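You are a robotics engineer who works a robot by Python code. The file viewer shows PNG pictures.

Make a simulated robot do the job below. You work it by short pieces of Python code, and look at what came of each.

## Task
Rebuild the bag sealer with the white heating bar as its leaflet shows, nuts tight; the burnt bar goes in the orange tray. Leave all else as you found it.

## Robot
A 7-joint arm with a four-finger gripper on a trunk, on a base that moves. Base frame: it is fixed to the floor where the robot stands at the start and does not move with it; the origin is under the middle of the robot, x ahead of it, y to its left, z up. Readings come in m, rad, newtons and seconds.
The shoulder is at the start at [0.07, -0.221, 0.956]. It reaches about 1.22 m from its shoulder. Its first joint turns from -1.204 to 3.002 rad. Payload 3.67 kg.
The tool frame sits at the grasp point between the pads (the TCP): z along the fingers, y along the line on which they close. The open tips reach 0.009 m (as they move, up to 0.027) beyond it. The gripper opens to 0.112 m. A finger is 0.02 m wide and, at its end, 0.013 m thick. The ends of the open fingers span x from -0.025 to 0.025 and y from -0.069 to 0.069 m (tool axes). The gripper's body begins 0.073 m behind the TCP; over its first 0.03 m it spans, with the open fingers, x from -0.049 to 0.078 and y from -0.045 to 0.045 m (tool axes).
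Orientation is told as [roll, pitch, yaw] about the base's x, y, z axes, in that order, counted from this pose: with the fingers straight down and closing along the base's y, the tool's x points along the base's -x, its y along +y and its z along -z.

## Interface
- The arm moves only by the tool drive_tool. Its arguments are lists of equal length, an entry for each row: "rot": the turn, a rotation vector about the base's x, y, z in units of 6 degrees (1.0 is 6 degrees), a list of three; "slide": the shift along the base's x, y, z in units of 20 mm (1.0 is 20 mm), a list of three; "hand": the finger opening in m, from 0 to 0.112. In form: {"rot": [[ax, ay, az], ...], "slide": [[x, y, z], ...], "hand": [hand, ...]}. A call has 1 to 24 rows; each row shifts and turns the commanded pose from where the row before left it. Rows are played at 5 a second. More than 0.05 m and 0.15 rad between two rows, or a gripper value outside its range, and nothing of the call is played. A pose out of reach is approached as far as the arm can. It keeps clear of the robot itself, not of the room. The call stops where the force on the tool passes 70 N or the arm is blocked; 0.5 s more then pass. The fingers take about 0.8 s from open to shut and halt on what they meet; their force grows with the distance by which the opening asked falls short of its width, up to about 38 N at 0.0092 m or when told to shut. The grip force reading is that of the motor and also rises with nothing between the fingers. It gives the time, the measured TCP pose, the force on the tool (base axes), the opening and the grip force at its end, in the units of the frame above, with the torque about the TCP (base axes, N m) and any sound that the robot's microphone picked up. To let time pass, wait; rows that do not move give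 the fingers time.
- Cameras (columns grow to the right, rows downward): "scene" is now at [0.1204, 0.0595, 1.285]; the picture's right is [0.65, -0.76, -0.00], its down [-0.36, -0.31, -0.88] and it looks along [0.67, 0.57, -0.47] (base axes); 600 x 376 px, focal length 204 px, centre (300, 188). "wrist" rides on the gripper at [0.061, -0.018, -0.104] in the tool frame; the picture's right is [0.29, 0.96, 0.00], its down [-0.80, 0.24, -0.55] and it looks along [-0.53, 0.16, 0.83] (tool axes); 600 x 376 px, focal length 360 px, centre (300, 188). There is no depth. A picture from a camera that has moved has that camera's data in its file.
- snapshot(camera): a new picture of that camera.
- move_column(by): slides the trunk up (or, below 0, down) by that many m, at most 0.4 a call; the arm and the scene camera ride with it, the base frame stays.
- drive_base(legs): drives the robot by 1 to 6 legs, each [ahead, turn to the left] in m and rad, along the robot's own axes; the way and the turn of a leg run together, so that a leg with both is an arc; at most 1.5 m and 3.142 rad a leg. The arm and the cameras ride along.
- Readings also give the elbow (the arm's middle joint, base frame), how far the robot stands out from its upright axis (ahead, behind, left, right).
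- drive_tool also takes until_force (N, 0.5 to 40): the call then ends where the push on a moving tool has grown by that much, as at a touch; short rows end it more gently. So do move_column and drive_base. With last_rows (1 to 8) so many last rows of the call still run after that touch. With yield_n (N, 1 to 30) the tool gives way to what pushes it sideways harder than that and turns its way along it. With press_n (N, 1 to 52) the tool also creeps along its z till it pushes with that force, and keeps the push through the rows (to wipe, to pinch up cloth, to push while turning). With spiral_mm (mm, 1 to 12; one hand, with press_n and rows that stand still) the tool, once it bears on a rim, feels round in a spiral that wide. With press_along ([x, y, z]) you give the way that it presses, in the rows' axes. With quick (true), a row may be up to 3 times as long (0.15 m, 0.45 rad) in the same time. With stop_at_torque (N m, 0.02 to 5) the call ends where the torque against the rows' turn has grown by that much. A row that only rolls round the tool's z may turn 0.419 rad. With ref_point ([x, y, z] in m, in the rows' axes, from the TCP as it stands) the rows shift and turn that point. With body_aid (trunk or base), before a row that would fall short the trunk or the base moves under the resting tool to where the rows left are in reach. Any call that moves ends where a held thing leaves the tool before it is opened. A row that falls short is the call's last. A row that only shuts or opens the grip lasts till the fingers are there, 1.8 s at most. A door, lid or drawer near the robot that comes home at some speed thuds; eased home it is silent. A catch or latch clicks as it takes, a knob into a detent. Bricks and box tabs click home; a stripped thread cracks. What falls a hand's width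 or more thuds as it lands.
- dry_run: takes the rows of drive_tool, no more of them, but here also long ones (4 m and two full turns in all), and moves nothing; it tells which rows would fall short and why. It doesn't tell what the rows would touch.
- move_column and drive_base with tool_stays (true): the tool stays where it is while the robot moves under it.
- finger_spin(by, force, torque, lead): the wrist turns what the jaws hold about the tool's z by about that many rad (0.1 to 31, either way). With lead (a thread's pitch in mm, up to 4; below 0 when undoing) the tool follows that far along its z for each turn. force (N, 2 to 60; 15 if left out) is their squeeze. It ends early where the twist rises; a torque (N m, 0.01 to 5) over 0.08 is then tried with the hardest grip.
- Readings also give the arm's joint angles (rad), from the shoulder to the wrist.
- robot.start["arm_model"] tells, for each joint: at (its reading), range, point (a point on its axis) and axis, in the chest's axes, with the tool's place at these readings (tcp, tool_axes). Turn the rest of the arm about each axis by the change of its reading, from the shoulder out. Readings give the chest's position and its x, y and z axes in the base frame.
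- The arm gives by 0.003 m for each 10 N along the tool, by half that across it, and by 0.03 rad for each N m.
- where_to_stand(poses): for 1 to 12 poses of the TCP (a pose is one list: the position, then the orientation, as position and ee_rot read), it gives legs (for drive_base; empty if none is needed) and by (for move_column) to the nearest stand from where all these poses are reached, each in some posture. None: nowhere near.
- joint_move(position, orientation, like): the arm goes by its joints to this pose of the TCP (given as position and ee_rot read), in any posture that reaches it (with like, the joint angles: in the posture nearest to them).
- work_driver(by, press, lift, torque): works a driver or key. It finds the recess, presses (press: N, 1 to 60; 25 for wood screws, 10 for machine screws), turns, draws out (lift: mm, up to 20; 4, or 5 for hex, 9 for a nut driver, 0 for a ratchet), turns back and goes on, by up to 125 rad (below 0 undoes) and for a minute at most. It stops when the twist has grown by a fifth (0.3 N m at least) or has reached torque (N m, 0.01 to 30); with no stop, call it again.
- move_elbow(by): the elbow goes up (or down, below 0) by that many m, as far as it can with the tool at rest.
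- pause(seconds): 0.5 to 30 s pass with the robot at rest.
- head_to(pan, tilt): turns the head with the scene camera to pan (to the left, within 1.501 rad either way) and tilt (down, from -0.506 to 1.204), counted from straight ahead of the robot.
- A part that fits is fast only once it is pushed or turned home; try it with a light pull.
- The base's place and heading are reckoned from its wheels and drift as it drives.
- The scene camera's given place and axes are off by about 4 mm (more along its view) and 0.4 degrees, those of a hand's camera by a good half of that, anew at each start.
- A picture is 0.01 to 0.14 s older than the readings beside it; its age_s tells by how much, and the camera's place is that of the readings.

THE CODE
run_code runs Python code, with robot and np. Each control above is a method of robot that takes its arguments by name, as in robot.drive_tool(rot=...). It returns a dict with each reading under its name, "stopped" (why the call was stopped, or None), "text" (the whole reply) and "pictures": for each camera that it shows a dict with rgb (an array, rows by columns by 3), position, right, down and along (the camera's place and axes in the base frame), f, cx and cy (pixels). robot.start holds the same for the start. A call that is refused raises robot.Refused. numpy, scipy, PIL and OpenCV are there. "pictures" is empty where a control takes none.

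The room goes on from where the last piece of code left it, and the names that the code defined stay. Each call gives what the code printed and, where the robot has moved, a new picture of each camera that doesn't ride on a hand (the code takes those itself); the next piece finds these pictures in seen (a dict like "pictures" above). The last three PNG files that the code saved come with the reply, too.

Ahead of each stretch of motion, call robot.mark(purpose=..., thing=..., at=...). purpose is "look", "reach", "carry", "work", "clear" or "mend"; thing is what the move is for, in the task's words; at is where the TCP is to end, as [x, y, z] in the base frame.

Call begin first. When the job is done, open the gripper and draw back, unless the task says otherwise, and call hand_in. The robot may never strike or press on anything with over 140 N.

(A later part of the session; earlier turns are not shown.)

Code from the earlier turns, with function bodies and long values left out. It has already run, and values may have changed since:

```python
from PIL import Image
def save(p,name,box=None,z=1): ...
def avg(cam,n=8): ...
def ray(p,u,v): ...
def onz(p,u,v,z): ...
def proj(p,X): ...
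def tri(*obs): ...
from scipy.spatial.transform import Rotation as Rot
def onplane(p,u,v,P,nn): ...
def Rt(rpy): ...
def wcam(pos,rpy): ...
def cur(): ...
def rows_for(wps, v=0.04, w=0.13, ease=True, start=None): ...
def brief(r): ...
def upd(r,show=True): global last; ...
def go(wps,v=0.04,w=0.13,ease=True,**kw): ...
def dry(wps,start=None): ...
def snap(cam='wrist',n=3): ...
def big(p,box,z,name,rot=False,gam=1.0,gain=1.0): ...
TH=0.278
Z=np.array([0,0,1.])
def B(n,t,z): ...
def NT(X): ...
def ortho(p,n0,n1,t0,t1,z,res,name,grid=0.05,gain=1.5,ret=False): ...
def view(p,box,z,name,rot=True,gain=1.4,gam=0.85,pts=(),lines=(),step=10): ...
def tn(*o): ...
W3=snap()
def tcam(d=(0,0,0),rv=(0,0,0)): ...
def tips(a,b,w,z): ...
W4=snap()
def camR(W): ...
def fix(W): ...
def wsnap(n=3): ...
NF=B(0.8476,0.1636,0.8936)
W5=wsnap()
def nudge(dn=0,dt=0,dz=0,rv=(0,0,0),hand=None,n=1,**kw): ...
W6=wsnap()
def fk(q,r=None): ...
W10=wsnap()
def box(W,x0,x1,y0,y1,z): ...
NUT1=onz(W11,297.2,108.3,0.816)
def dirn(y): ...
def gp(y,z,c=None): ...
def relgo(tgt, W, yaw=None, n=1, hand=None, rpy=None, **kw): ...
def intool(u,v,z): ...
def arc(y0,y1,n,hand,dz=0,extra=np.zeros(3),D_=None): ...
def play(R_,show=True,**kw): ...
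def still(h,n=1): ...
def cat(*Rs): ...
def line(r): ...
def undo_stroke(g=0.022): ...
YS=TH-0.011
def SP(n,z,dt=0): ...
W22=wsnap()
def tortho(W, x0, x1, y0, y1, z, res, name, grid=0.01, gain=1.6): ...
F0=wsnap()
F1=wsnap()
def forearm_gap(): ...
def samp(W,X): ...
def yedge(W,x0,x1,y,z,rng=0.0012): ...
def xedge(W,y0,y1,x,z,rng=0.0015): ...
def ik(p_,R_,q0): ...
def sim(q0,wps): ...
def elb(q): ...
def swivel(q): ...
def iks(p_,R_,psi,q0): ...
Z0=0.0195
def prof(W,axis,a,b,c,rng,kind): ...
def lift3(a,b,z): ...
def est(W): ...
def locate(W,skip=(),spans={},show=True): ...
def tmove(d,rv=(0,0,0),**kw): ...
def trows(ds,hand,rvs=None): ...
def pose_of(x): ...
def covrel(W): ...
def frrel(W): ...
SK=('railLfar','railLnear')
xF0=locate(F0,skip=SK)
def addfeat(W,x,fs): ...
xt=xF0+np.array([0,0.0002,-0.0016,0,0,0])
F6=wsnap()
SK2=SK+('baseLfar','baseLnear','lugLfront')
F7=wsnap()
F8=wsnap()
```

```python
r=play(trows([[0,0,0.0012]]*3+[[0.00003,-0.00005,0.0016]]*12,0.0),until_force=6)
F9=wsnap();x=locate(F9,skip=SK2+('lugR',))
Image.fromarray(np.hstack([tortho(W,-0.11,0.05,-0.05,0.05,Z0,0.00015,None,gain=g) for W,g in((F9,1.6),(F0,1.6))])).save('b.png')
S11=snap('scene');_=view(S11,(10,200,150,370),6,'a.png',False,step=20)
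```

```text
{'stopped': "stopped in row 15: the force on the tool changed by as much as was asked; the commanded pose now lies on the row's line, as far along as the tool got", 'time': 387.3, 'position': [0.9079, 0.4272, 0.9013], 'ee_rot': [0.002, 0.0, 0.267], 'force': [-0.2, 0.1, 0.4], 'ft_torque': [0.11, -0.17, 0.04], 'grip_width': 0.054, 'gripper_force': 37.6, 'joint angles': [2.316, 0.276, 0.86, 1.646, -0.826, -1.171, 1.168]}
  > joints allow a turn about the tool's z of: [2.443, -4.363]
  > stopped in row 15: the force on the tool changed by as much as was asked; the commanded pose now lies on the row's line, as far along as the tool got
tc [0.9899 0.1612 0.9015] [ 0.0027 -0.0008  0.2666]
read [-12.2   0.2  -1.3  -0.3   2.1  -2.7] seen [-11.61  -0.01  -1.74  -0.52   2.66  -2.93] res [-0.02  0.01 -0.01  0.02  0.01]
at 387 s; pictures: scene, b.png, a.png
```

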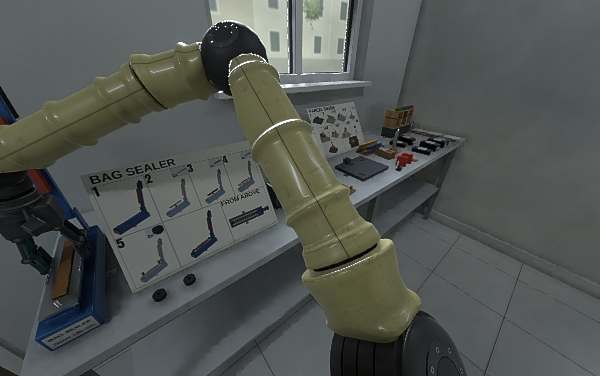

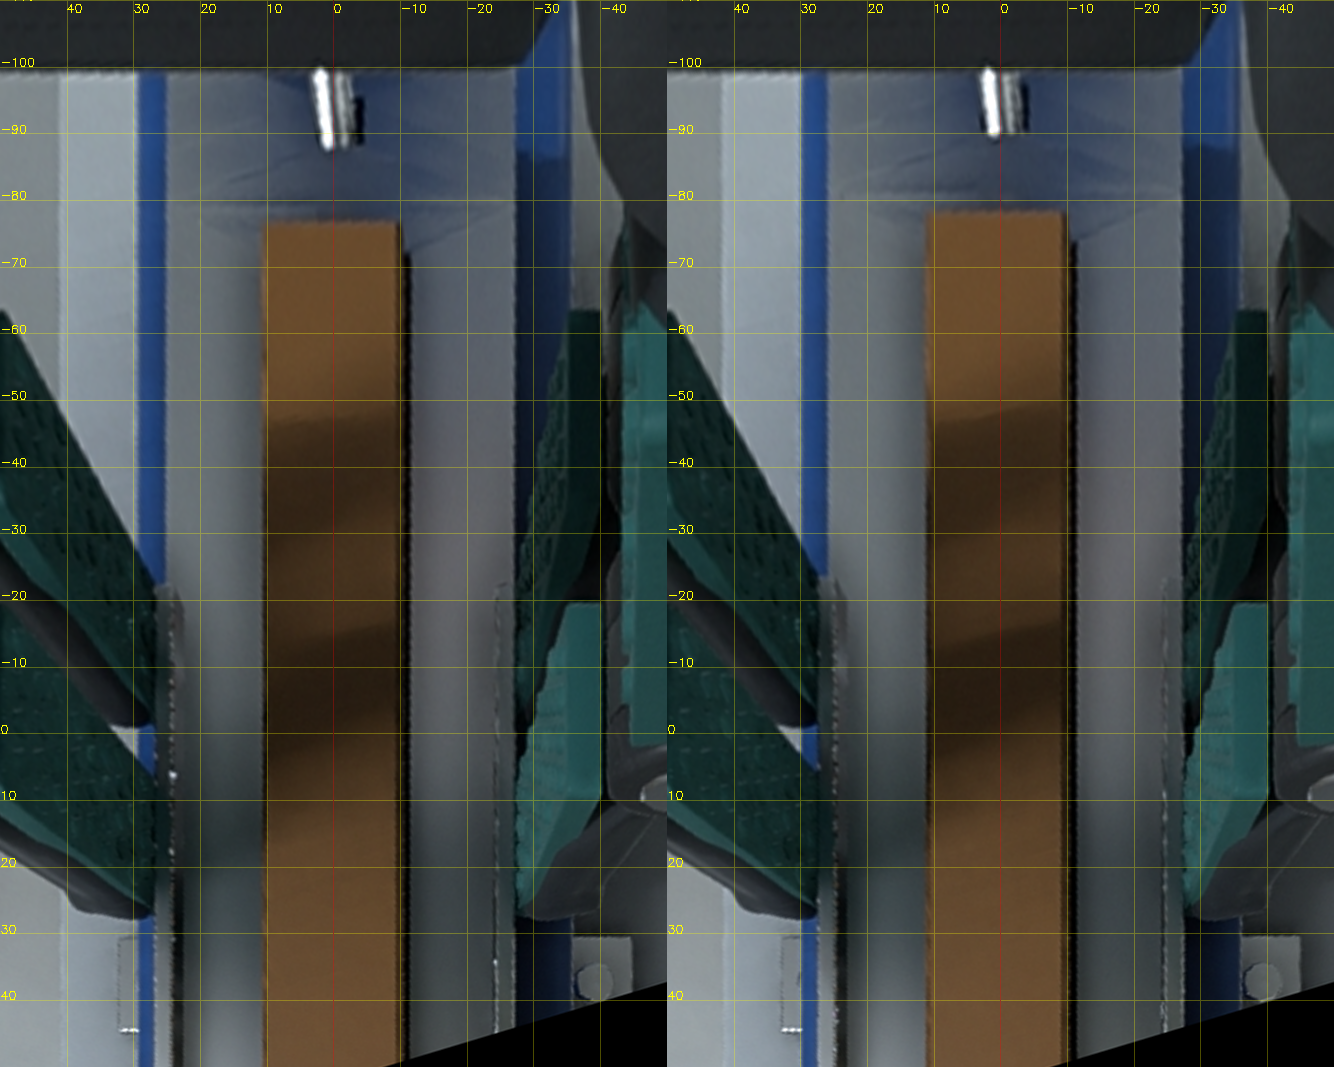

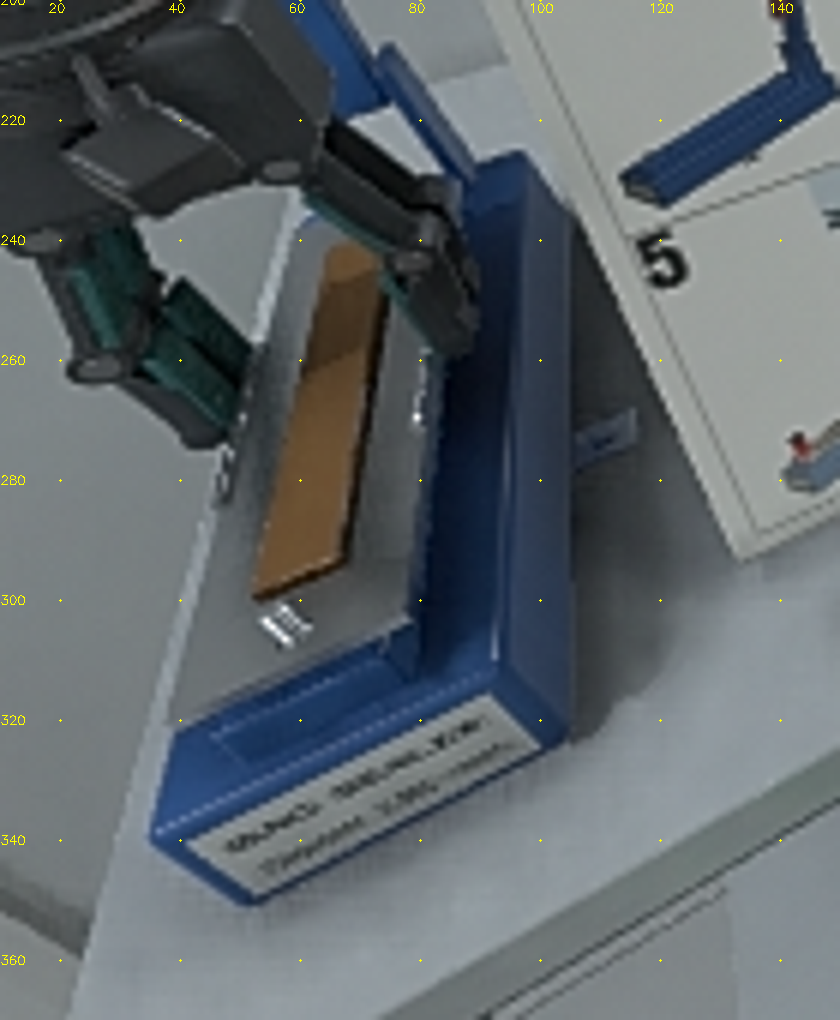

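```python
robot.mark(purpose="clear",thing="clamp frame",at=SP(0.86,0.95).tolist())
play(cat(still(0.064),dict(rot=[[0,0,0]]*3,slide=[[0,0,0],[0,0,0.7],[0,0,1.0]],hand=[0.064]*3)),False)
W45=wsnap()
go([(SP(0.86,0.95),(0,0,TH),0.046)],v=0.03)
W46=wsnap()
robot.mark(purpose="reach",thing="front nut",at=(NUT1+0.0195*Z).tolist())
go([(B(0.81,0.09,0.945),None,0.042),(B(0.808,0.03,0.90),None,None),(NUT1+0.05*Z,(0,0,0.276),0.04)],v=0.03)
W47=wsnap()
Image.fromarray(np.hstack([ortho(W,0.82,0.92,0.13,0.195,0.877,0.0001,None,0.01,1.6) for W in(W46,W3)])).save('a.png')
_=tortho(W47,-0.04,0.04,-0.04,0.04,est(W47)[0][2]-0.8165,0.0001,'b.png',0.005,gain=2)
Image.fromarray(np.hstack([ortho(W,1.0,1.12,0.13,0.195,0.877,0.00015,None,0.01,1.6) for W in(W45,W22)])).save('c.png')
```

```text
tc [0.9877 0.1624 0.9342] [0.0035 0.0011 0.2677]
{'stopped': None, 'time': 390.5, 'position': [0.7828, 0.3941, 0.9524], 'ee_rot': [-0.004, 0.0, 0.275], 'force': [0.3, -0.1, 0.9], 'ft_torque': [-0.03, -0.01, -0.02], 'grip_width': 0.0459, 'gripper_force': 0.0, 'joint angles': [2.484, 0.297, 0.925, 1.887, -0.759, -1.154, 1.323]}
  > joints allow a turn about the tool's z of: [2.443, -4.712]
tc [0.8613 0.1632 0.9522] [-0.0036 -0.0005  0.274 ]
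{'stopped': None, 'time': 392.8, 'position': [0.7725, 0.2376, 0.865], 'ee_rot': [0.001, 0.001, 0.283], 'force': [0.5, -0.1, 0.3], 'ft_torque': [0.0, -0.01, -0.02], 'grip_width': 0.0417, 'gripper_force': 0.0, 'joint angles': [2.546, 0.524, 0.754, 2.236, -0.949, -0.998, 1.375]}
  > joints allow a turn about the tool's z of: [2.793, -4.538]
tc [0.8107 0.0177 0.8643] [0.0003 0.0021 0.2831]
at 393 s; pictures: scene, a.png, b.png, c.png
```

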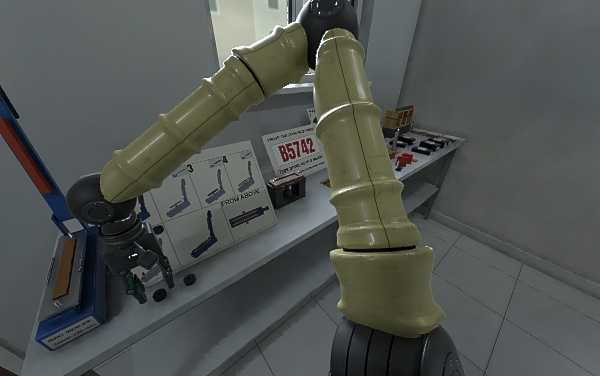

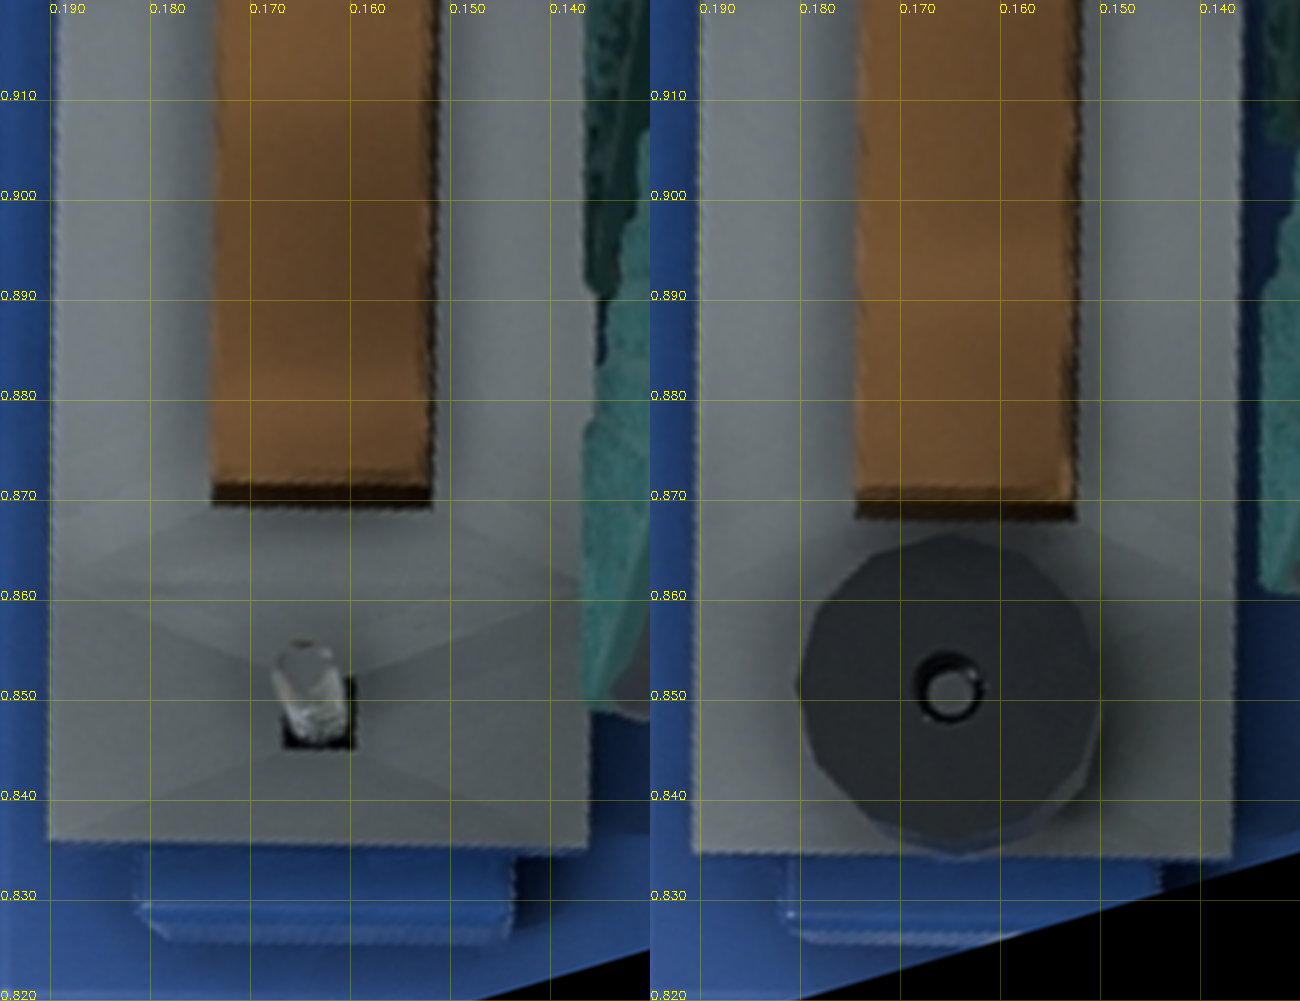

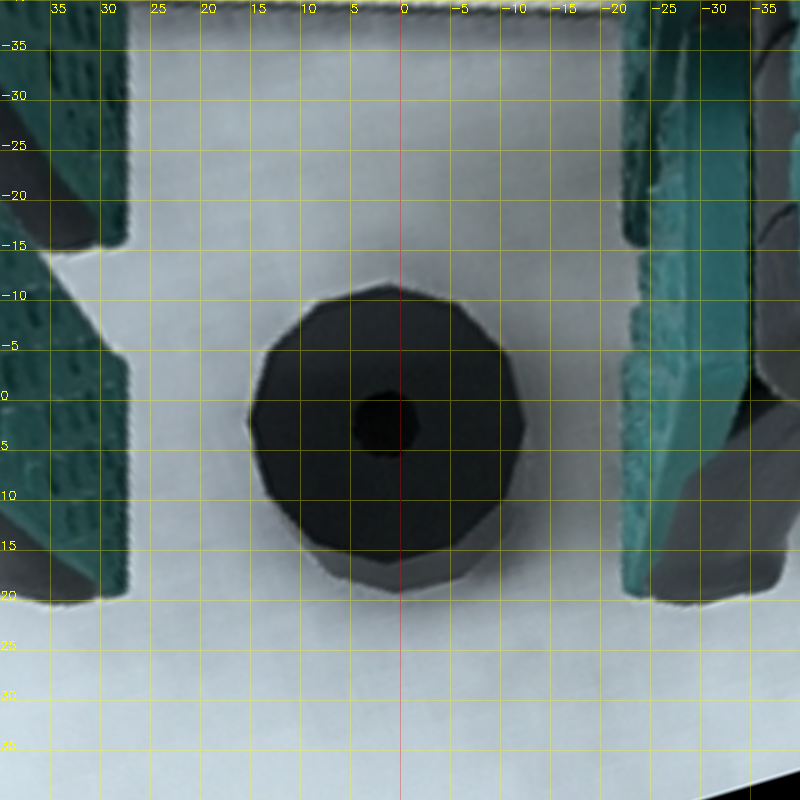

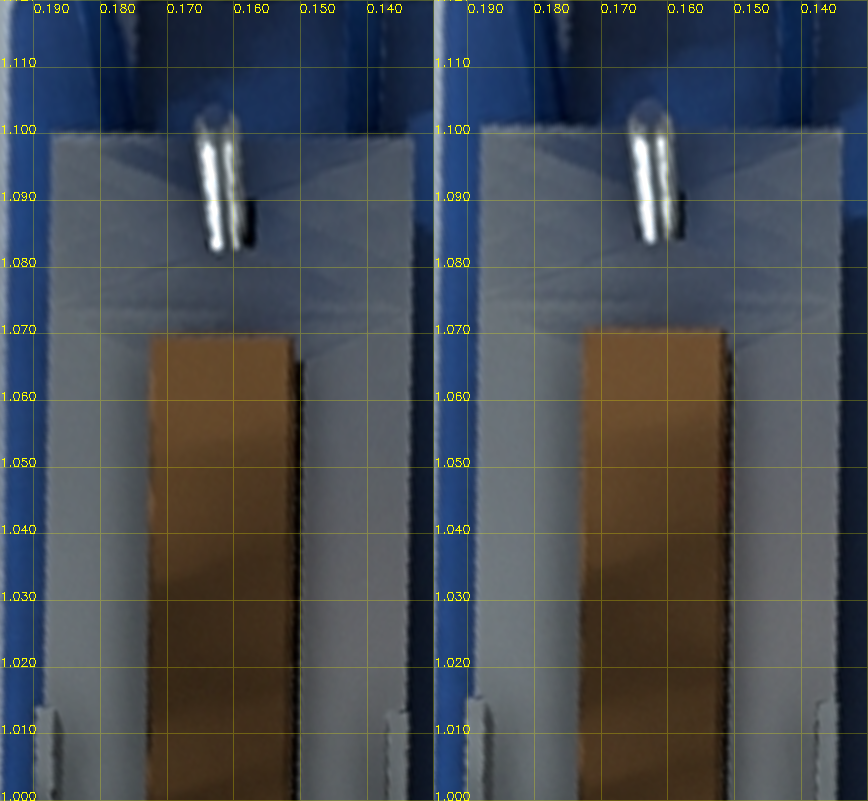

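```python
d=NT(W47['Rt']@[0.002,0.0012,est(W47)[0][2]-0.8355])
nudge(*d,rv=(0,0,-0.005),n=4,hand=0.036)
nudge(hand=0.0)
N0=wsnap()
robot.mark(purpose="carry",thing="front nut",at=B(0.8478,0.1636,0.917).tolist())
go([(B(0.806,0.025,0.885),None,None),(B(0.815,0.08,0.945),None,None),(B(0.845,0.155,0.95),(0,0,YS),None),(B(0.8478,0.1636,0.930),None,None)],v=[0.025,0.03,0.03,0.01])
N1=wsnap()
z=est(N1)[0][2]
a=tortho(N1,-0.04,0.04,-0.04,0.04,z-0.877,0.0001,None,0.005,gain=2);b=tortho(N1,-0.04,0.04,-0.04,0.04,est(N0)[0][2]-0.8165,0.0001,None,0.005,gain=2.5)
Image.fromarray(np.hstack([a,b])).save('a.png')
```

```text
{'stopped': None, 'time': 393.9, 'position': [0.7685, 0.2382, 0.8345], 'ee_rot': [0.003, 0.004, 0.272], 'force': [-0.4, 0.0, 0.1], 'ft_torque': [-0.01, 0.05, -0.01], 'grip_width': 0.0355, 'gripper_force': 0.0, 'joint angles': [2.517, 0.499, 0.728, 2.258, -0.995, -0.939, 1.421]}
  > joints allow a turn about the tool's z of: [2.793, -4.712]
{'stopped': None, 'time': 394.7, 'position': [0.7685, 0.2382, 0.8346], 'ee_rot': [0.003, 0.004, 0.274], 'force': [0.9, -0.1, 0.3], 'ft_torque': [0.0, 0.0, -0.02], 'grip_width': 0.0243, 'gripper_force': 37.5, 'joint angles': [2.517, 0.501, 0.728, 2.258, -0.995, -0.939, 1.421]}
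  > mean force: [-0.2, -0.26, -0.05]
  > joints allow a turn about the tool's z of: [2.793, -4.712]
tc [0.8058 0.0201 0.8352] [0.0017 0.0023 0.2741]
{'stopped': None, 'time': 397.6, 'position': [0.772, 0.3938, 0.9311], 'ee_rot': [-0.002, -0.006, 0.264], 'force': [-0.8, -0.9, 0.0], 'ft_torque': [0.02, -0.01, -0.01], 'grip_width': 0.0241, 'gripper_force': 38.0, 'joint angles': [2.477, 0.284, 0.915, 1.922, -0.778, -1.107, 1.361]}
  > joints allow a turn about the tool's z of: [2.443, -4.712]
tc [0.8496 0.165  0.9311] [-0.0023 -0.0063  0.2658]
at 398 s; pictures: scene, a.png
```

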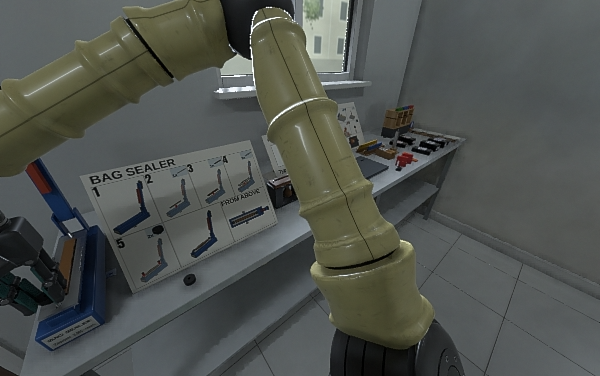

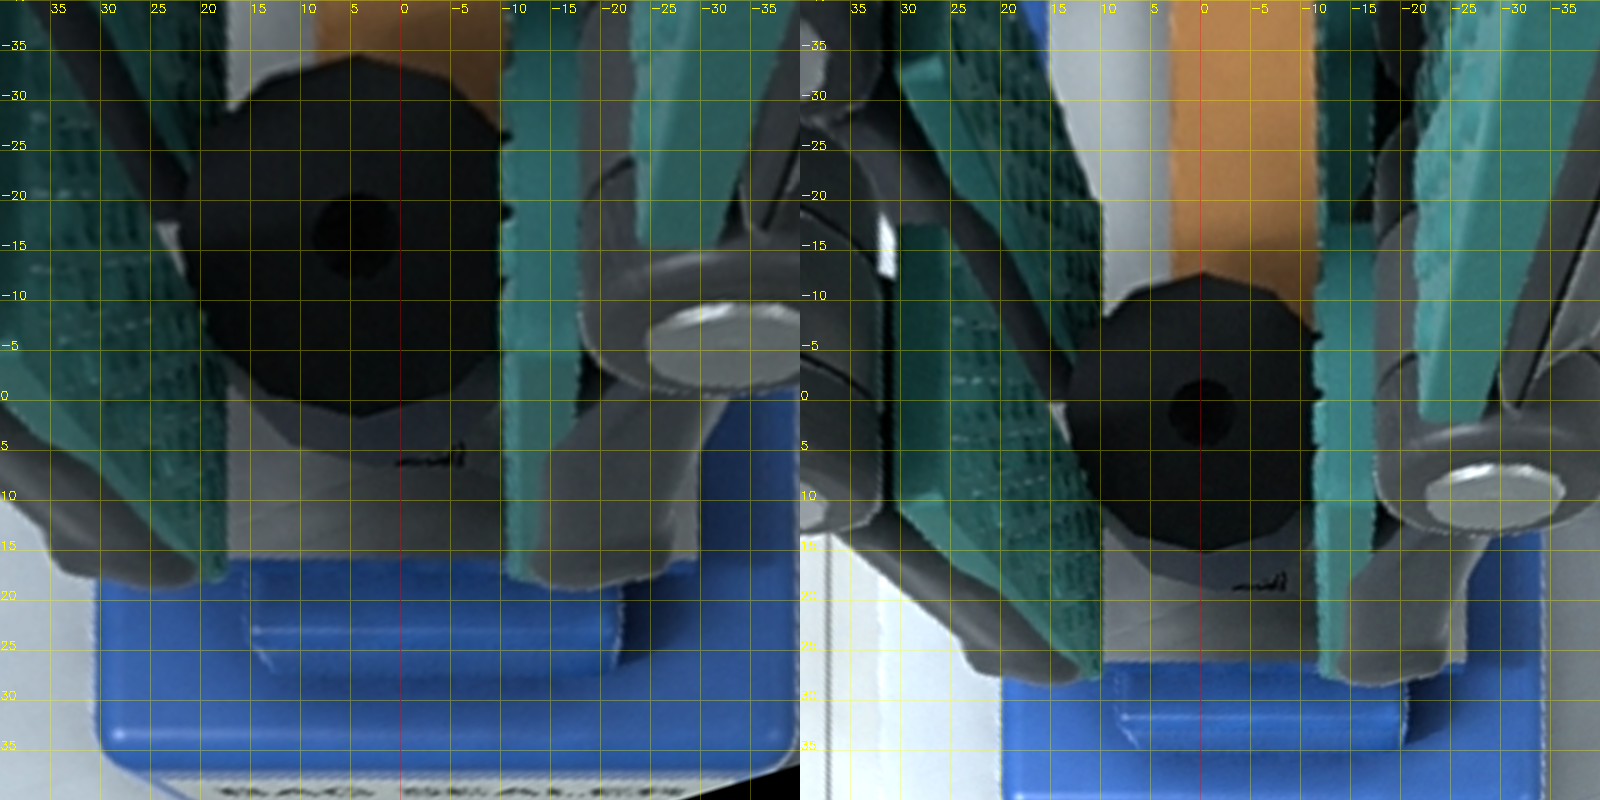

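```python
tmove([0.0015,-0.0019,0.003],[0,0.005,0])
N2=wsnap()
z=est(N2)[0][2]
a=tortho(N2,-0.04,0.04,-0.04,0.04,z-0.877,0.0001,None,0.005,gain=2);b=tortho(W10,-0.04,0.04,-0.04,0.04,0.0175,0.0001,None,0.005,gain=2)
Image.fromarray(np.hstack([a,b])).save('a.png')
print(xedge(N2,-0.008,0.012,0.014,z-0.877,0.003),yedge(N2,0.011,0.0125,-0.028,z-0.877,0.002))
```

```text
{'stopped': None, 'time': 398.3, 'position': [0.7714, 0.3909, 0.9275], 'ee_rot': [0.004, 0.002, 0.265], 'force': [0.0, 0.1, -0.1], 'ft_torque': [0.03, -0.01, 0.0], 'grip_width': 0.0241, 'gripper_force': 37.1, 'joint angles': [2.473, 0.293, 0.911, 1.932, -0.778, -1.098, 1.36]}
  > joints allow a turn about the tool's z of: [2.443, -4.712]
tc [0.8482 0.1631 0.9277] [0.0041 0.0037 0.2662]
14.32 -27.46
at 398 s; pictures: scene, a.png
```

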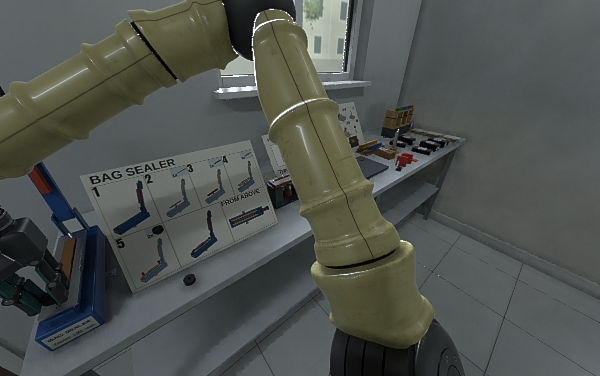

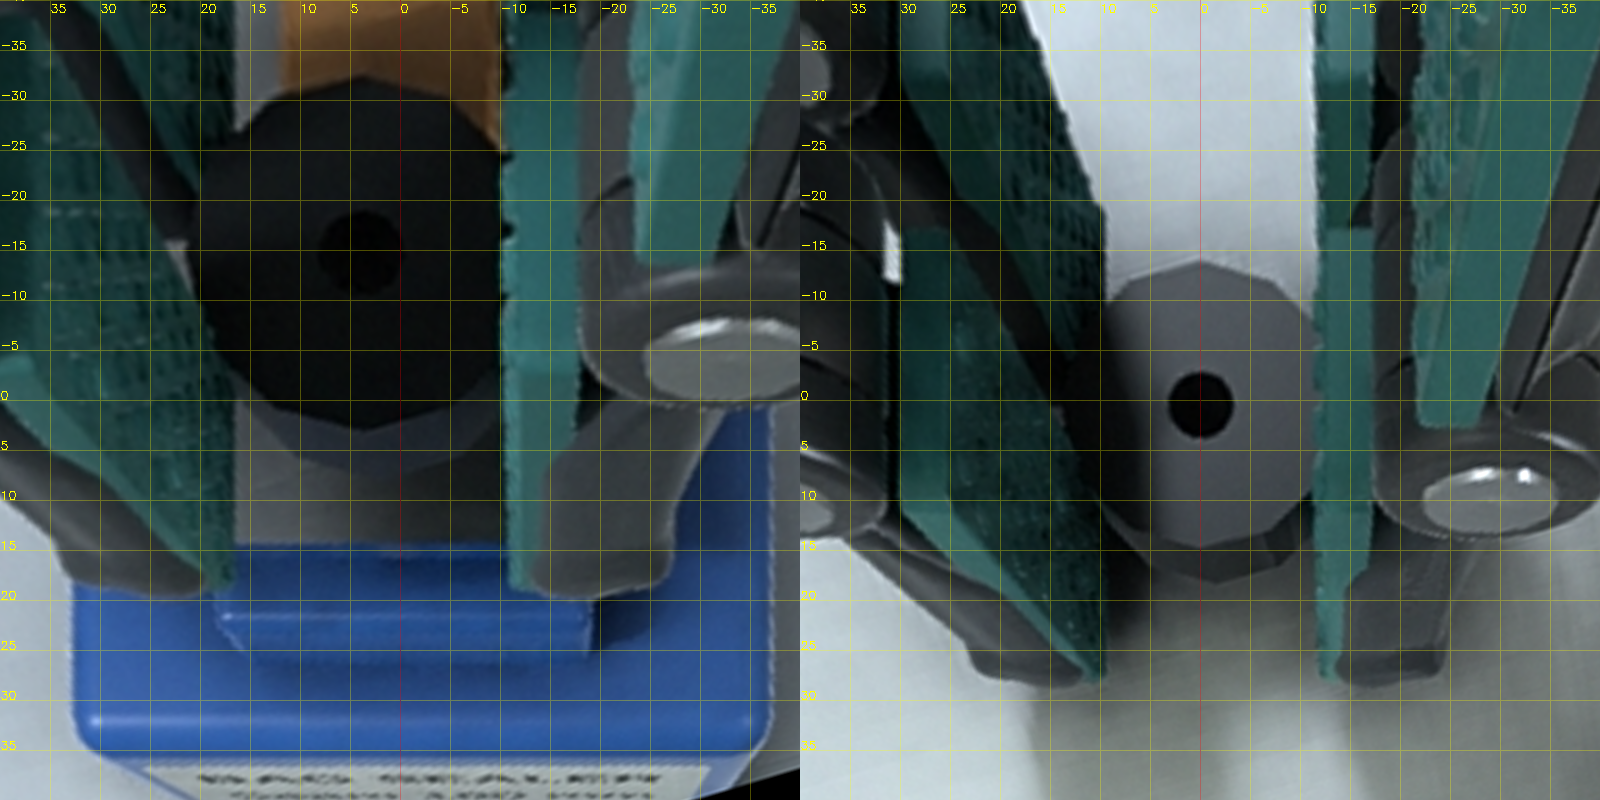

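```python
r=nudge(0,0,-0.018,n=12,until_force=6)
N3=wsnap();print(NT(r['position']))
_=view(N3,(200,60,400,230),6,'a.png',pts=[NF],gain=2)
```

```text
{'stopped': "stopped in row 5: the force on the tool changed by as much as was asked; the commanded pose now lies on the row's line, as far along as the tool got", 'time': 399.8, 'position': [0.7722, 0.3905, 0.9252], 'ee_rot': [0.006, 0.002, 0.265], 'force': [-0.1, 0.8, -1.3], 'ft_torque': [0.05, 0.03, -0.01], 'grip_width': 0.0241, 'gripper_force': 38.2, 'joint angles': [2.475, 0.291, 0.908, 1.934, -0.777, -1.093, 1.358]}
  > joints allow a turn about the tool's z of: [2.443, -4.712]
  > stopped in row 5: the force on the tool changed by as much as was asked; the commanded pose now lies on the row's line, as far along as the tool got
tc [0.8491 0.1639 0.9257] [0.0049 0.0026 0.2659]
[0.8497 0.1636 0.9252]
at 400 s; pictures: scene, a.png
```

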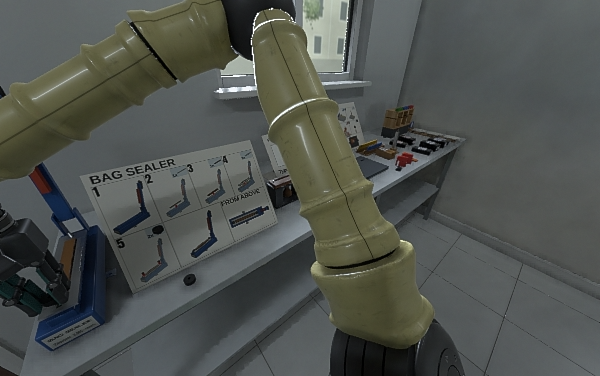

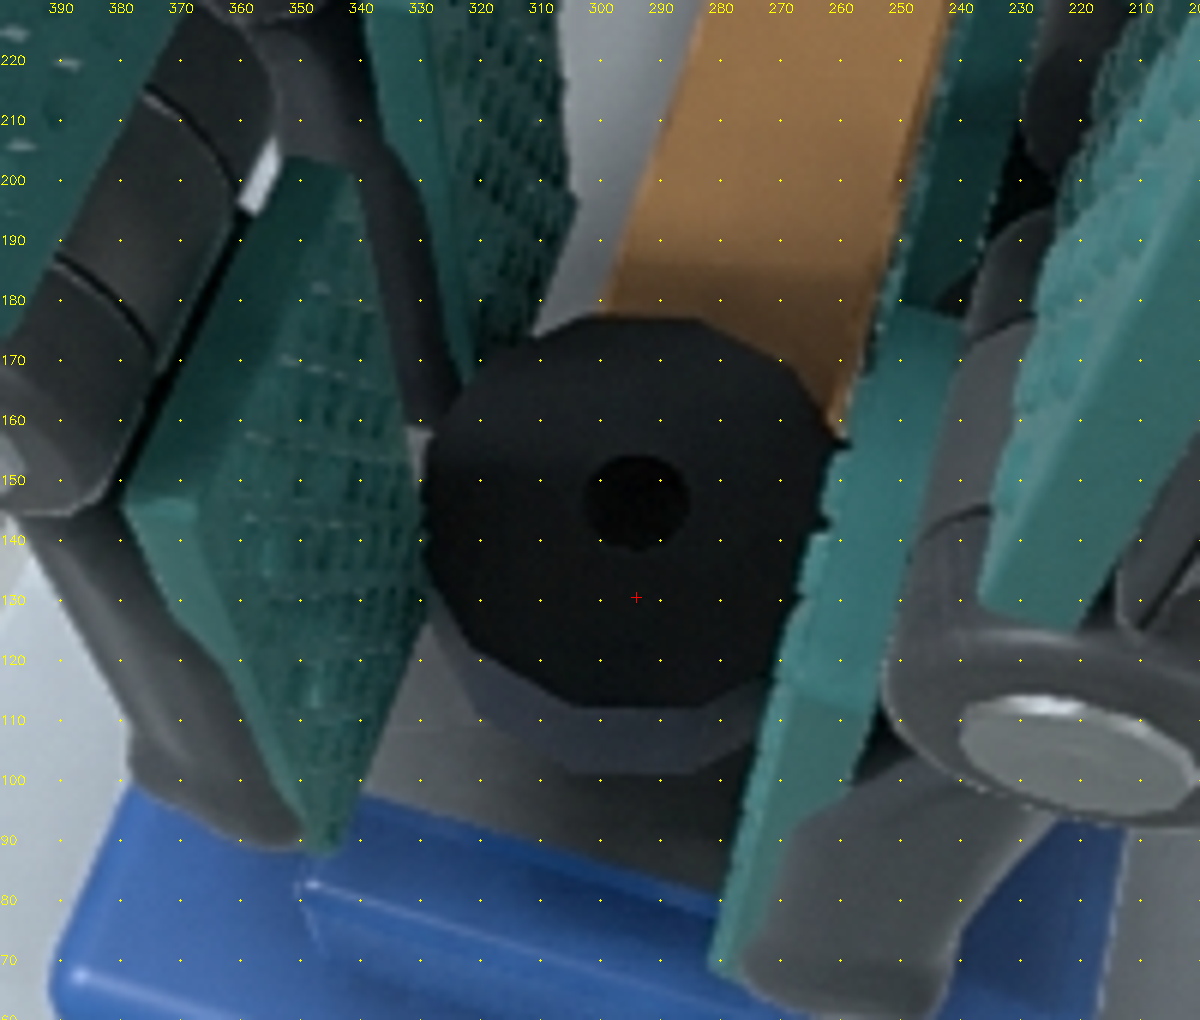

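```python
def fr_off(W):
    z=est(W)[0][2]
    return round(float(xedge(W,-0.008,0.012,0.0145,z-0.877,0.003))-13.3,2),float(yedge(W,0.024,0.03,0.041,z-0.849,0.004)),round(z,4)
for W in (N1,N2,N3): print(fr_off(W))
for W in (W4,W5,W6,W46):
    z=est(W)[0][2];print(fr_off(W))
print(intool(296.1,131.9,est(W4)[0][2]-.8936),intool(296.8,156.7,est(W5)[0][2]-.8936),intool(291.1,150.8,est(W6)[0][2]-.8936),intool(294,146.3,0.0185))
a=tortho(N3,-0.04,0.04,-0.04,0.04,est(N3)[0][2]-0.877,0.0001,None,0.005,gain=2);b=tortho(N3,-0.04,0.04,-0.04,0.04,0.0345,0.0001,None,0.005,gain=3)
Image.fromarray(np.hstack([a,b])).save('a.png')
```

```text
(2.56, 38.7, np.float64(0.9311))
(1.0, 41.4, np.float64(0.9276))
(1.08, 41.1, np.float64(0.9255))
(-1.76, 41.45, np.float64(0.932))
(-0.6, 42.85, np.float64(0.9077))
(-0.88, 40.75, np.float64(0.9118))
(2.92, 41.6, np.float64(0.9523))
[-0.0017  0.0013  0.0384] [-0.0004  0.0014  0.0141] [-0.0007 -0.0008  0.0182] [ 0.0012 -0.0002  0.0185]
at 400 s; pictures: a.png
```

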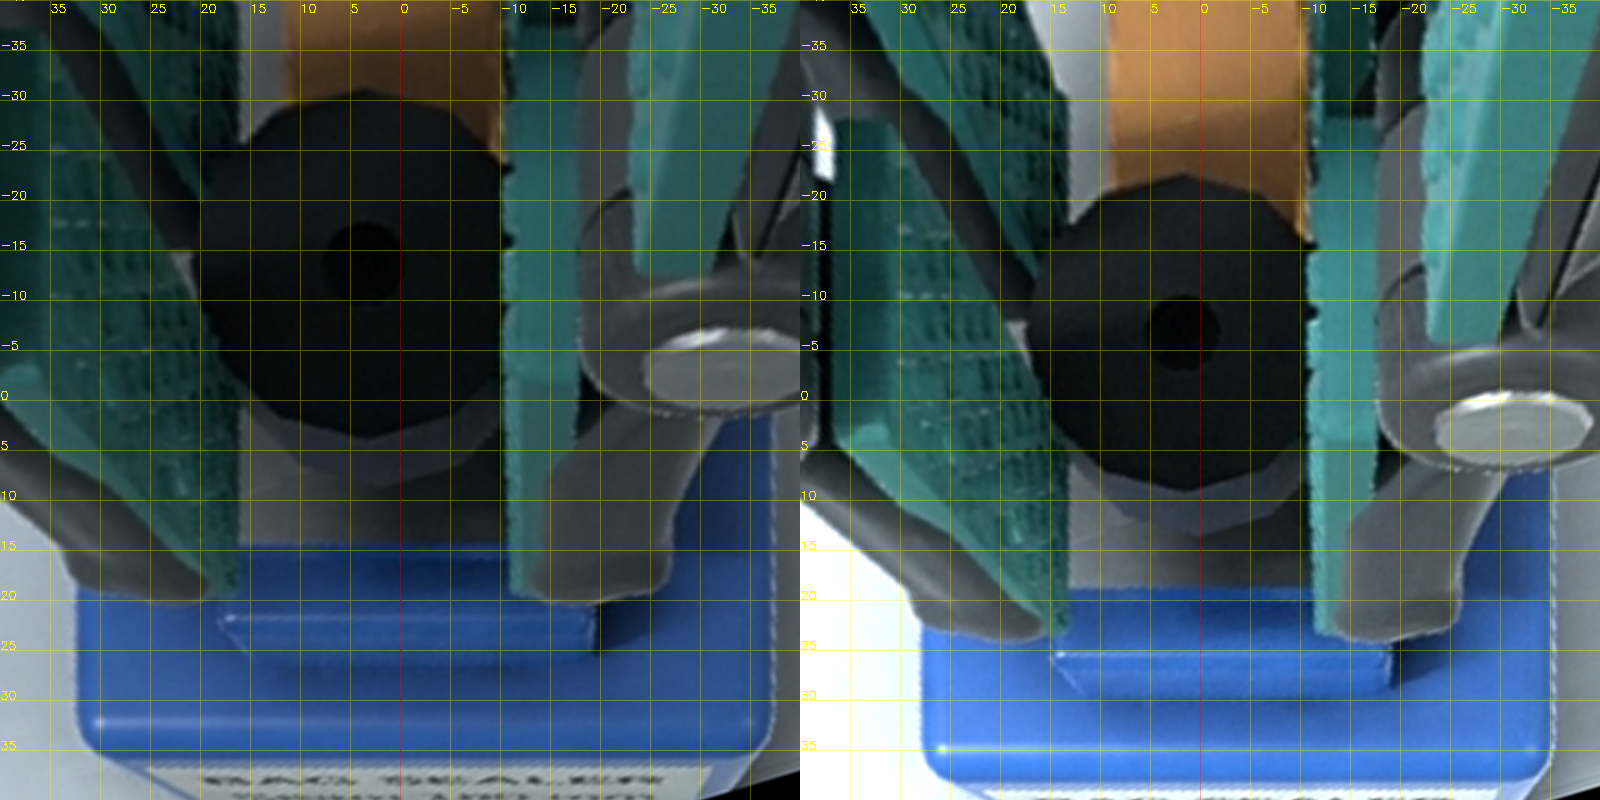

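```python
robot.mark(purpose="work",thing="front nut",at=B(0.8485,0.1636,0.9125).tolist())
r=play(still(0.0,3),press_n=6,spiral_mm=2)
N4=wsnap();print(NT(r['position']),fr_off(N4))
_=view(N4,(200,60,400,230),6,'a.png',pts=[NF],gain=2)
```

```text
{'stopped': 'stopped in row 3: it sank and bears again, or is held from two sides; the commanded pose is now the measured one', 'time': 406.5, 'position': [0.7704, 0.3911, 0.9153], 'ee_rot': [-0.006, 0.001, 0.274], 'force': [-1.5, -2.7, 0.3], 'ft_torque': [-0.09, 0.04, -0.01], 'grip_width': 0.0241, 'gripper_force': 38.1, 'joint angles': [2.473, 0.276, 0.894, 1.936, -0.777, -1.079, 1.349]}
  > mean force: [-1.52, 2.78, 4.27]
  > joints allow a turn about the tool's z of: [2.443, -4.712]
  > the tool went since the first touch: [-0.0002, 0.0002, -0.0001]
  > stopped in row 3: it sank and bears again, or is held from two sides; the commanded pose is now the measured one
tc [0.8486 0.1643 0.9165] [-0.0069  0.0033  0.2745]
[0.8482 0.1647 0.9153] (1.04, 40.9, np.float64(0.9159))
at 407 s; pictures: scene, a.png
```

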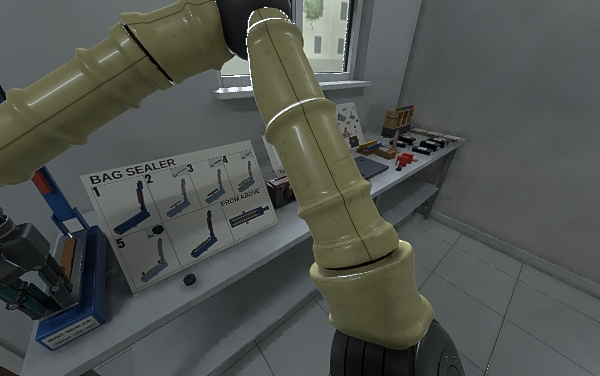

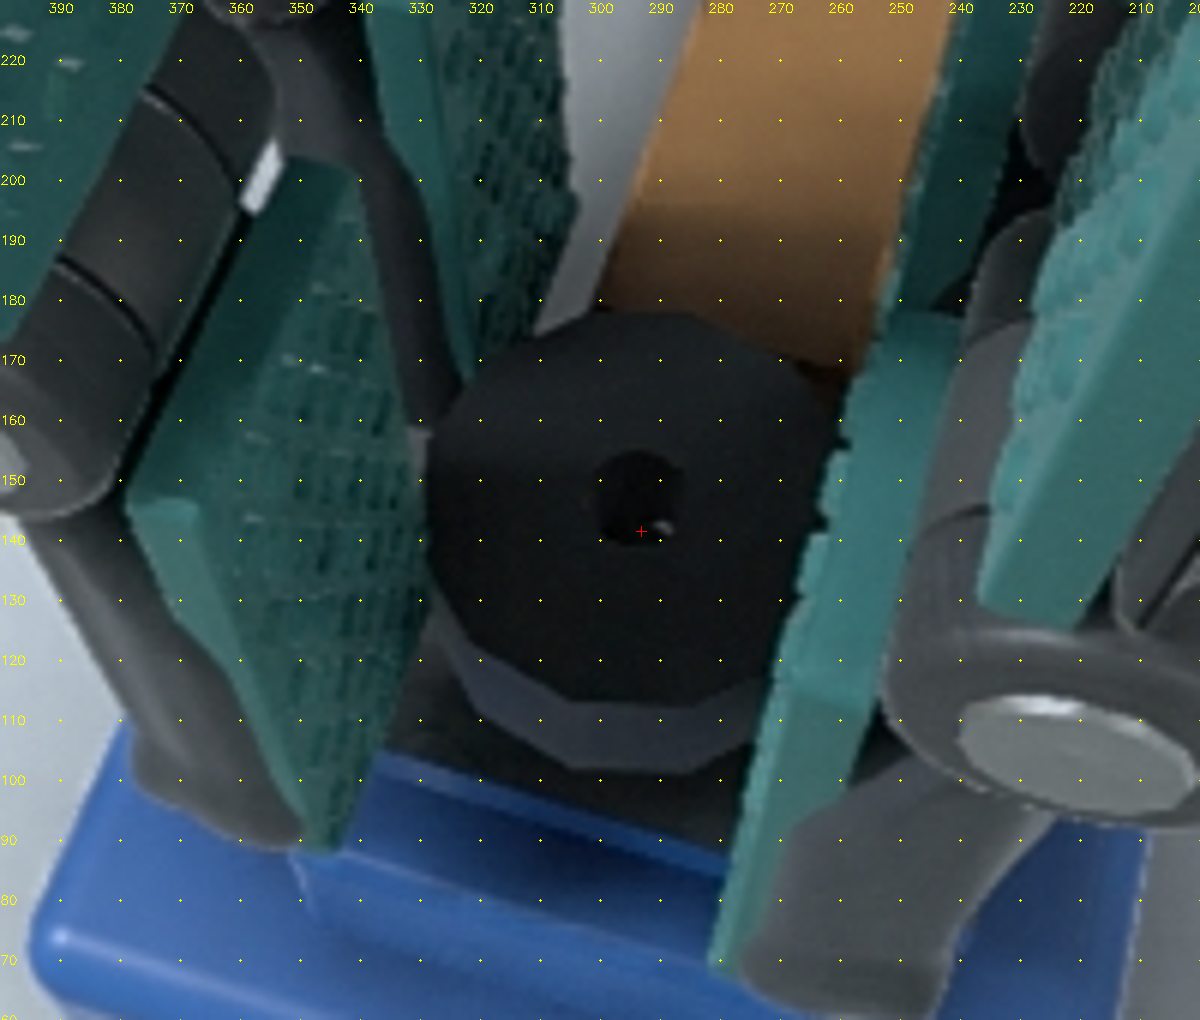

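```python
r=upd(robot.finger_spin(by=9.42,force=15,lead=1.0))
N5=wsnap();print(NT(r['position']))
_=view(N5,(200,60,400,230),6,'a.png',pts=[NF],gain=2.5)
```

```text
{'stopped': None, 'time': 432.4, 'position': [0.7705, 0.3906, 0.914], 'ee_rot': [-0.011, 0.006, 0.26], 'force': [-0.3, 0.4, 0.0], 'ft_torque': [-0.02, -0.03, 0.0], 'grip_width': 0.0356, 'gripper_force': 0.0, 'joint angles': [2.656, 0.082, 0.656, 1.934, -0.452, -0.918, 1.089]}
  > mean force: [-0.04, 0.13, -0.83]
  > fingers rolled: 9.425
  > strokes: 5
tc [0.8471 0.1643 0.9138] [-0.0104  0.0061  0.2615]
[0.8481 0.1642 0.914 ]
at 432 s; pictures: scene, a.png
```

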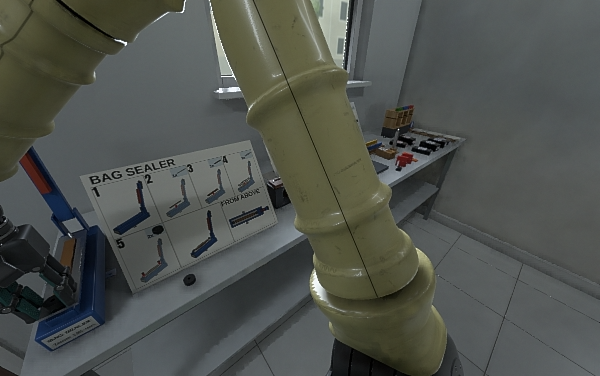

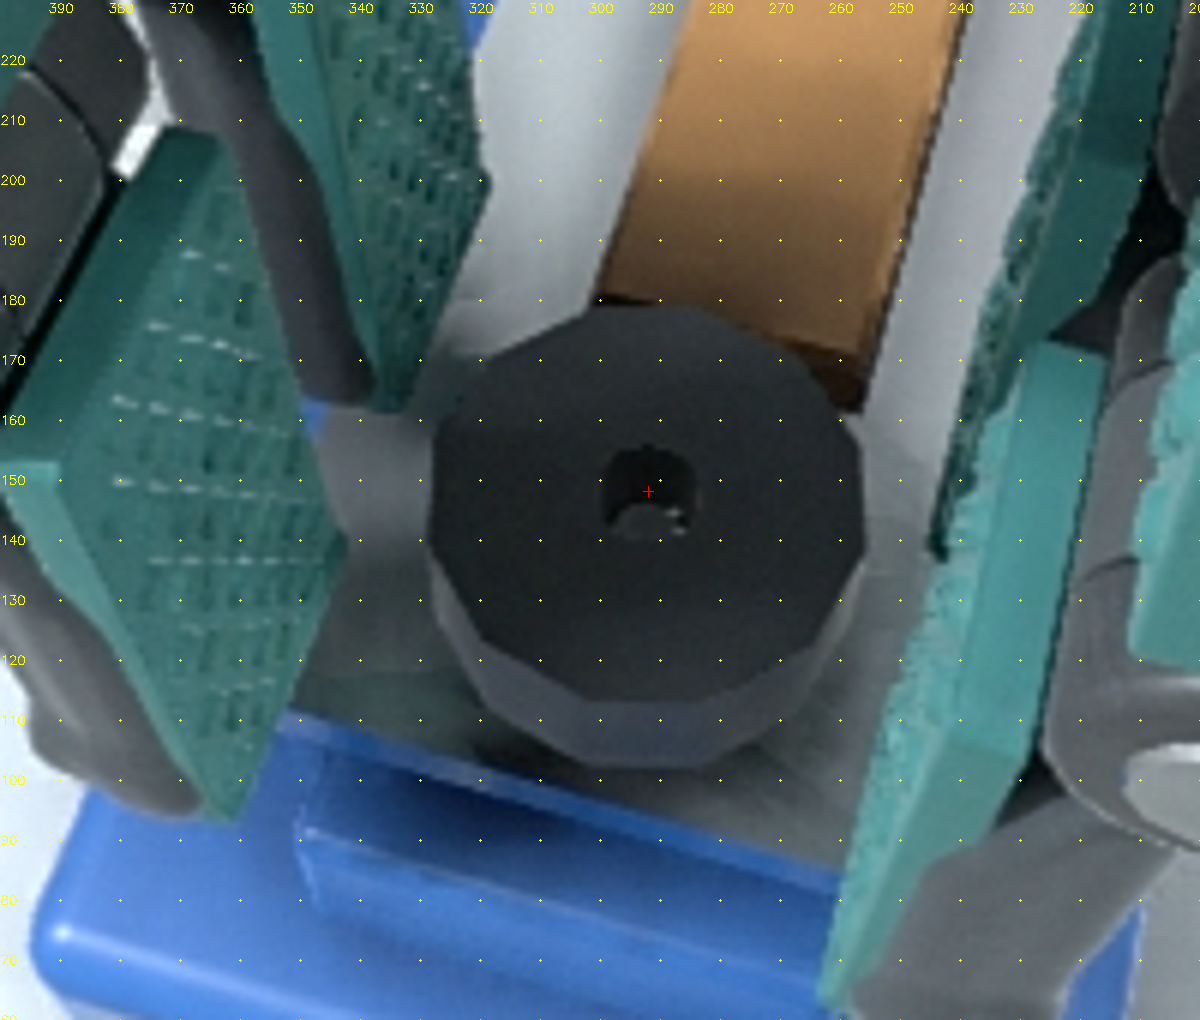

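```python
nudge(0,-0.0003,0.0012,rv=Rot.from_euler('z',0.26).apply([0.009,-0.005,0]),hand=0.0356)
r=upd(robot.finger_spin(by=25,force=15,lead=1.0,torque=0.6))
N6=wsnap();print(NT(r['position']))
_=view(N6,(200,60,400,230),6,'a.png',pts=[NF],gain=2.5)
```

```text
{'stopped': None, 'time': 432.9, 'position': [0.7692, 0.3908, 0.916], 'ee_rot': [-0.003, -0.001, 0.259], 'force': [-0.2, -0.8, -1.0], 'ft_torque': [0.03, -0.03, 0.01], 'grip_width': 0.0356, 'gripper_force': 0.0, 'joint angles': [2.662, 0.086, 0.656, 1.937, -0.452, -0.911, 1.091]}
  > joints allow a turn about the tool's z of: [1.745, -4.712]
{'stopped': 'the twist at the wrist rose to the torque asked for', 'time': 496.6, 'position': [0.7724, 0.39, 0.9118], 'ee_rot': [0.004, 0.003, -0.328], 'force': [0.1, -0.1, 0.3], 'ft_torque': [0.0, 0.02, -0.01], 'grip_width': 0.0356, 'gripper_force': 0.0, 'joint angles': [2.749, -0.054, 0.522, 1.946, -0.197, -0.834, 1.452]}
  > mean force: [-0.63, -0.02, 0.7]
  > fingers rolled: 22.497
  > strokes: 9
  > stopped: the twist at the wrist rose to the torque asked for
tc [0.8484 0.1649 0.9116] [ 0.0043  0.0022 -0.3279]
[0.8498 0.1631 0.9118]
at 497 s; pictures: scene, a.png
```

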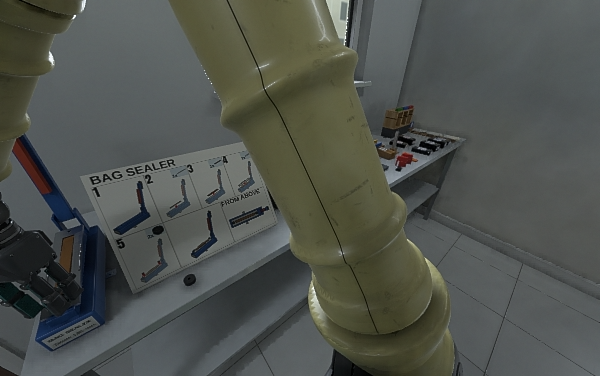

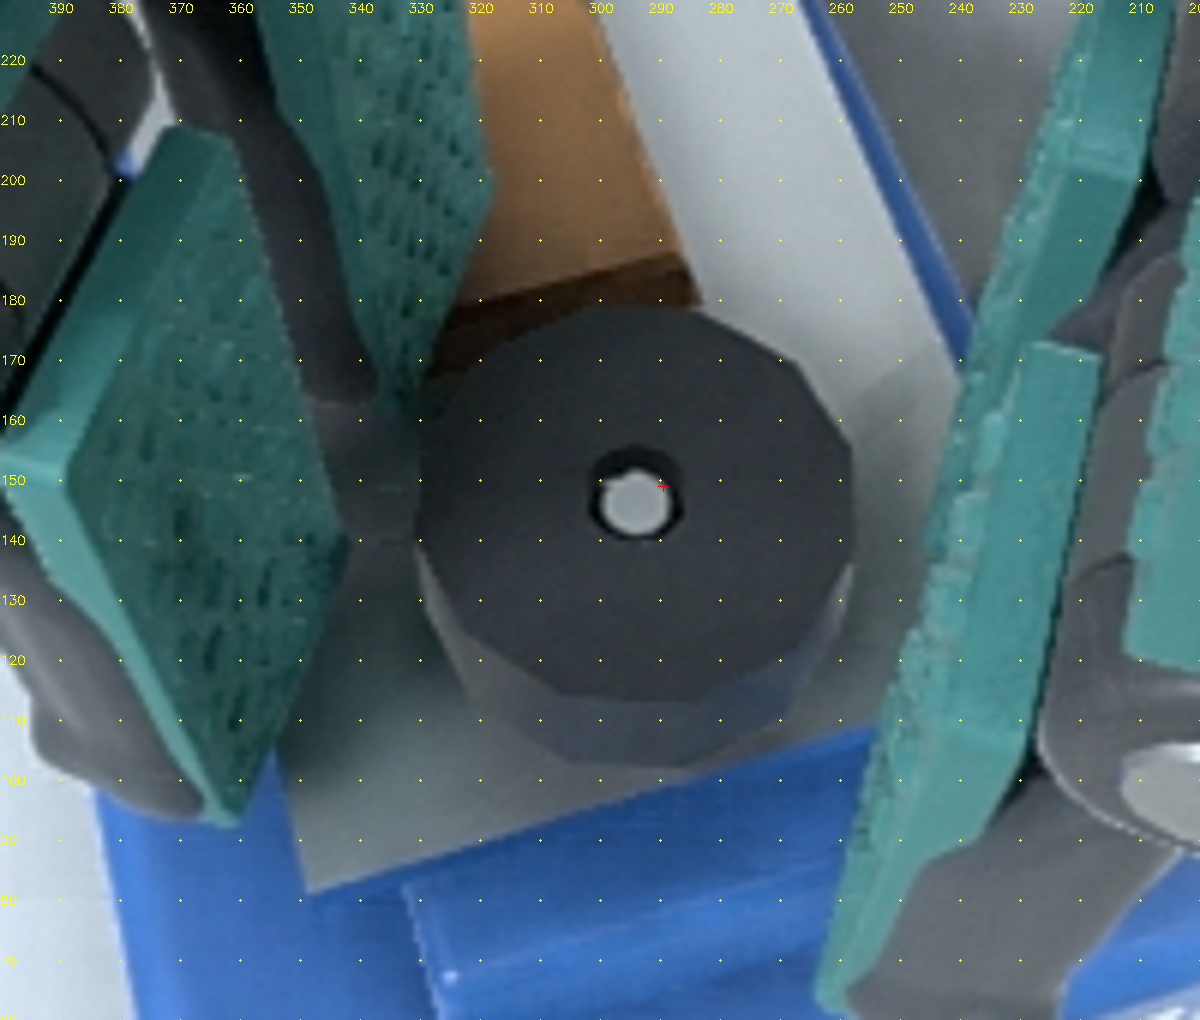

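```python
S12=snap('scene',6)
Image.fromarray(np.hstack([view(S,(20,200,120,350),7,None,False,step=20,gain=1.8) for S in (S12,S11)])).save('a.png')
_=view(N6,(100,0,520,340),3.3,'b.png',step=20)
Image.fromarray(np.hstack([view(W,(250,95,345,195),8,None,gain=2.5) for W in (N6,W6)])).save('c.png')
print(r['text'])
```

```text
time: 496.6
position: [0.7724, 0.39, 0.9118]
ee_rot: [0.004, 0.003, -0.328]
force: [0.1, -0.1, 0.3]
mean force: [-0.63, -0.02, 0.7]
ft_torque: [0.0, 0.02, -0.01]
grip_width: 0.0356
gripper_force: 0.0
joint angles: [2.749, -0.054, 0.522, 1.946, -0.197, -0.834, 1.452]
elbow: [0.5981, 0.0491, 1.4286]
trunk travel left (down, up): [-0.409, 0.431]
robot x, y, heading: [0.2561, 0.0638, 0.486]
stands out: [0.677, 0.28, 0.3, 0.3]
chest position: [0.2565, 0.066, 0.9595]
chest axes: [[0.8839, 0.4676, -0.0001], [-0.4676, 0.8839, 0.0002], [0.0002, -0.0001, 1.0]]
head pan, tilt: [-0.899, 0.55]
fingers rolled: 22.497
strokes: 9
stopped: the twist at the wrist rose to the torque asked for
at 497 s; pictures: a.png, b.png, c.png
```

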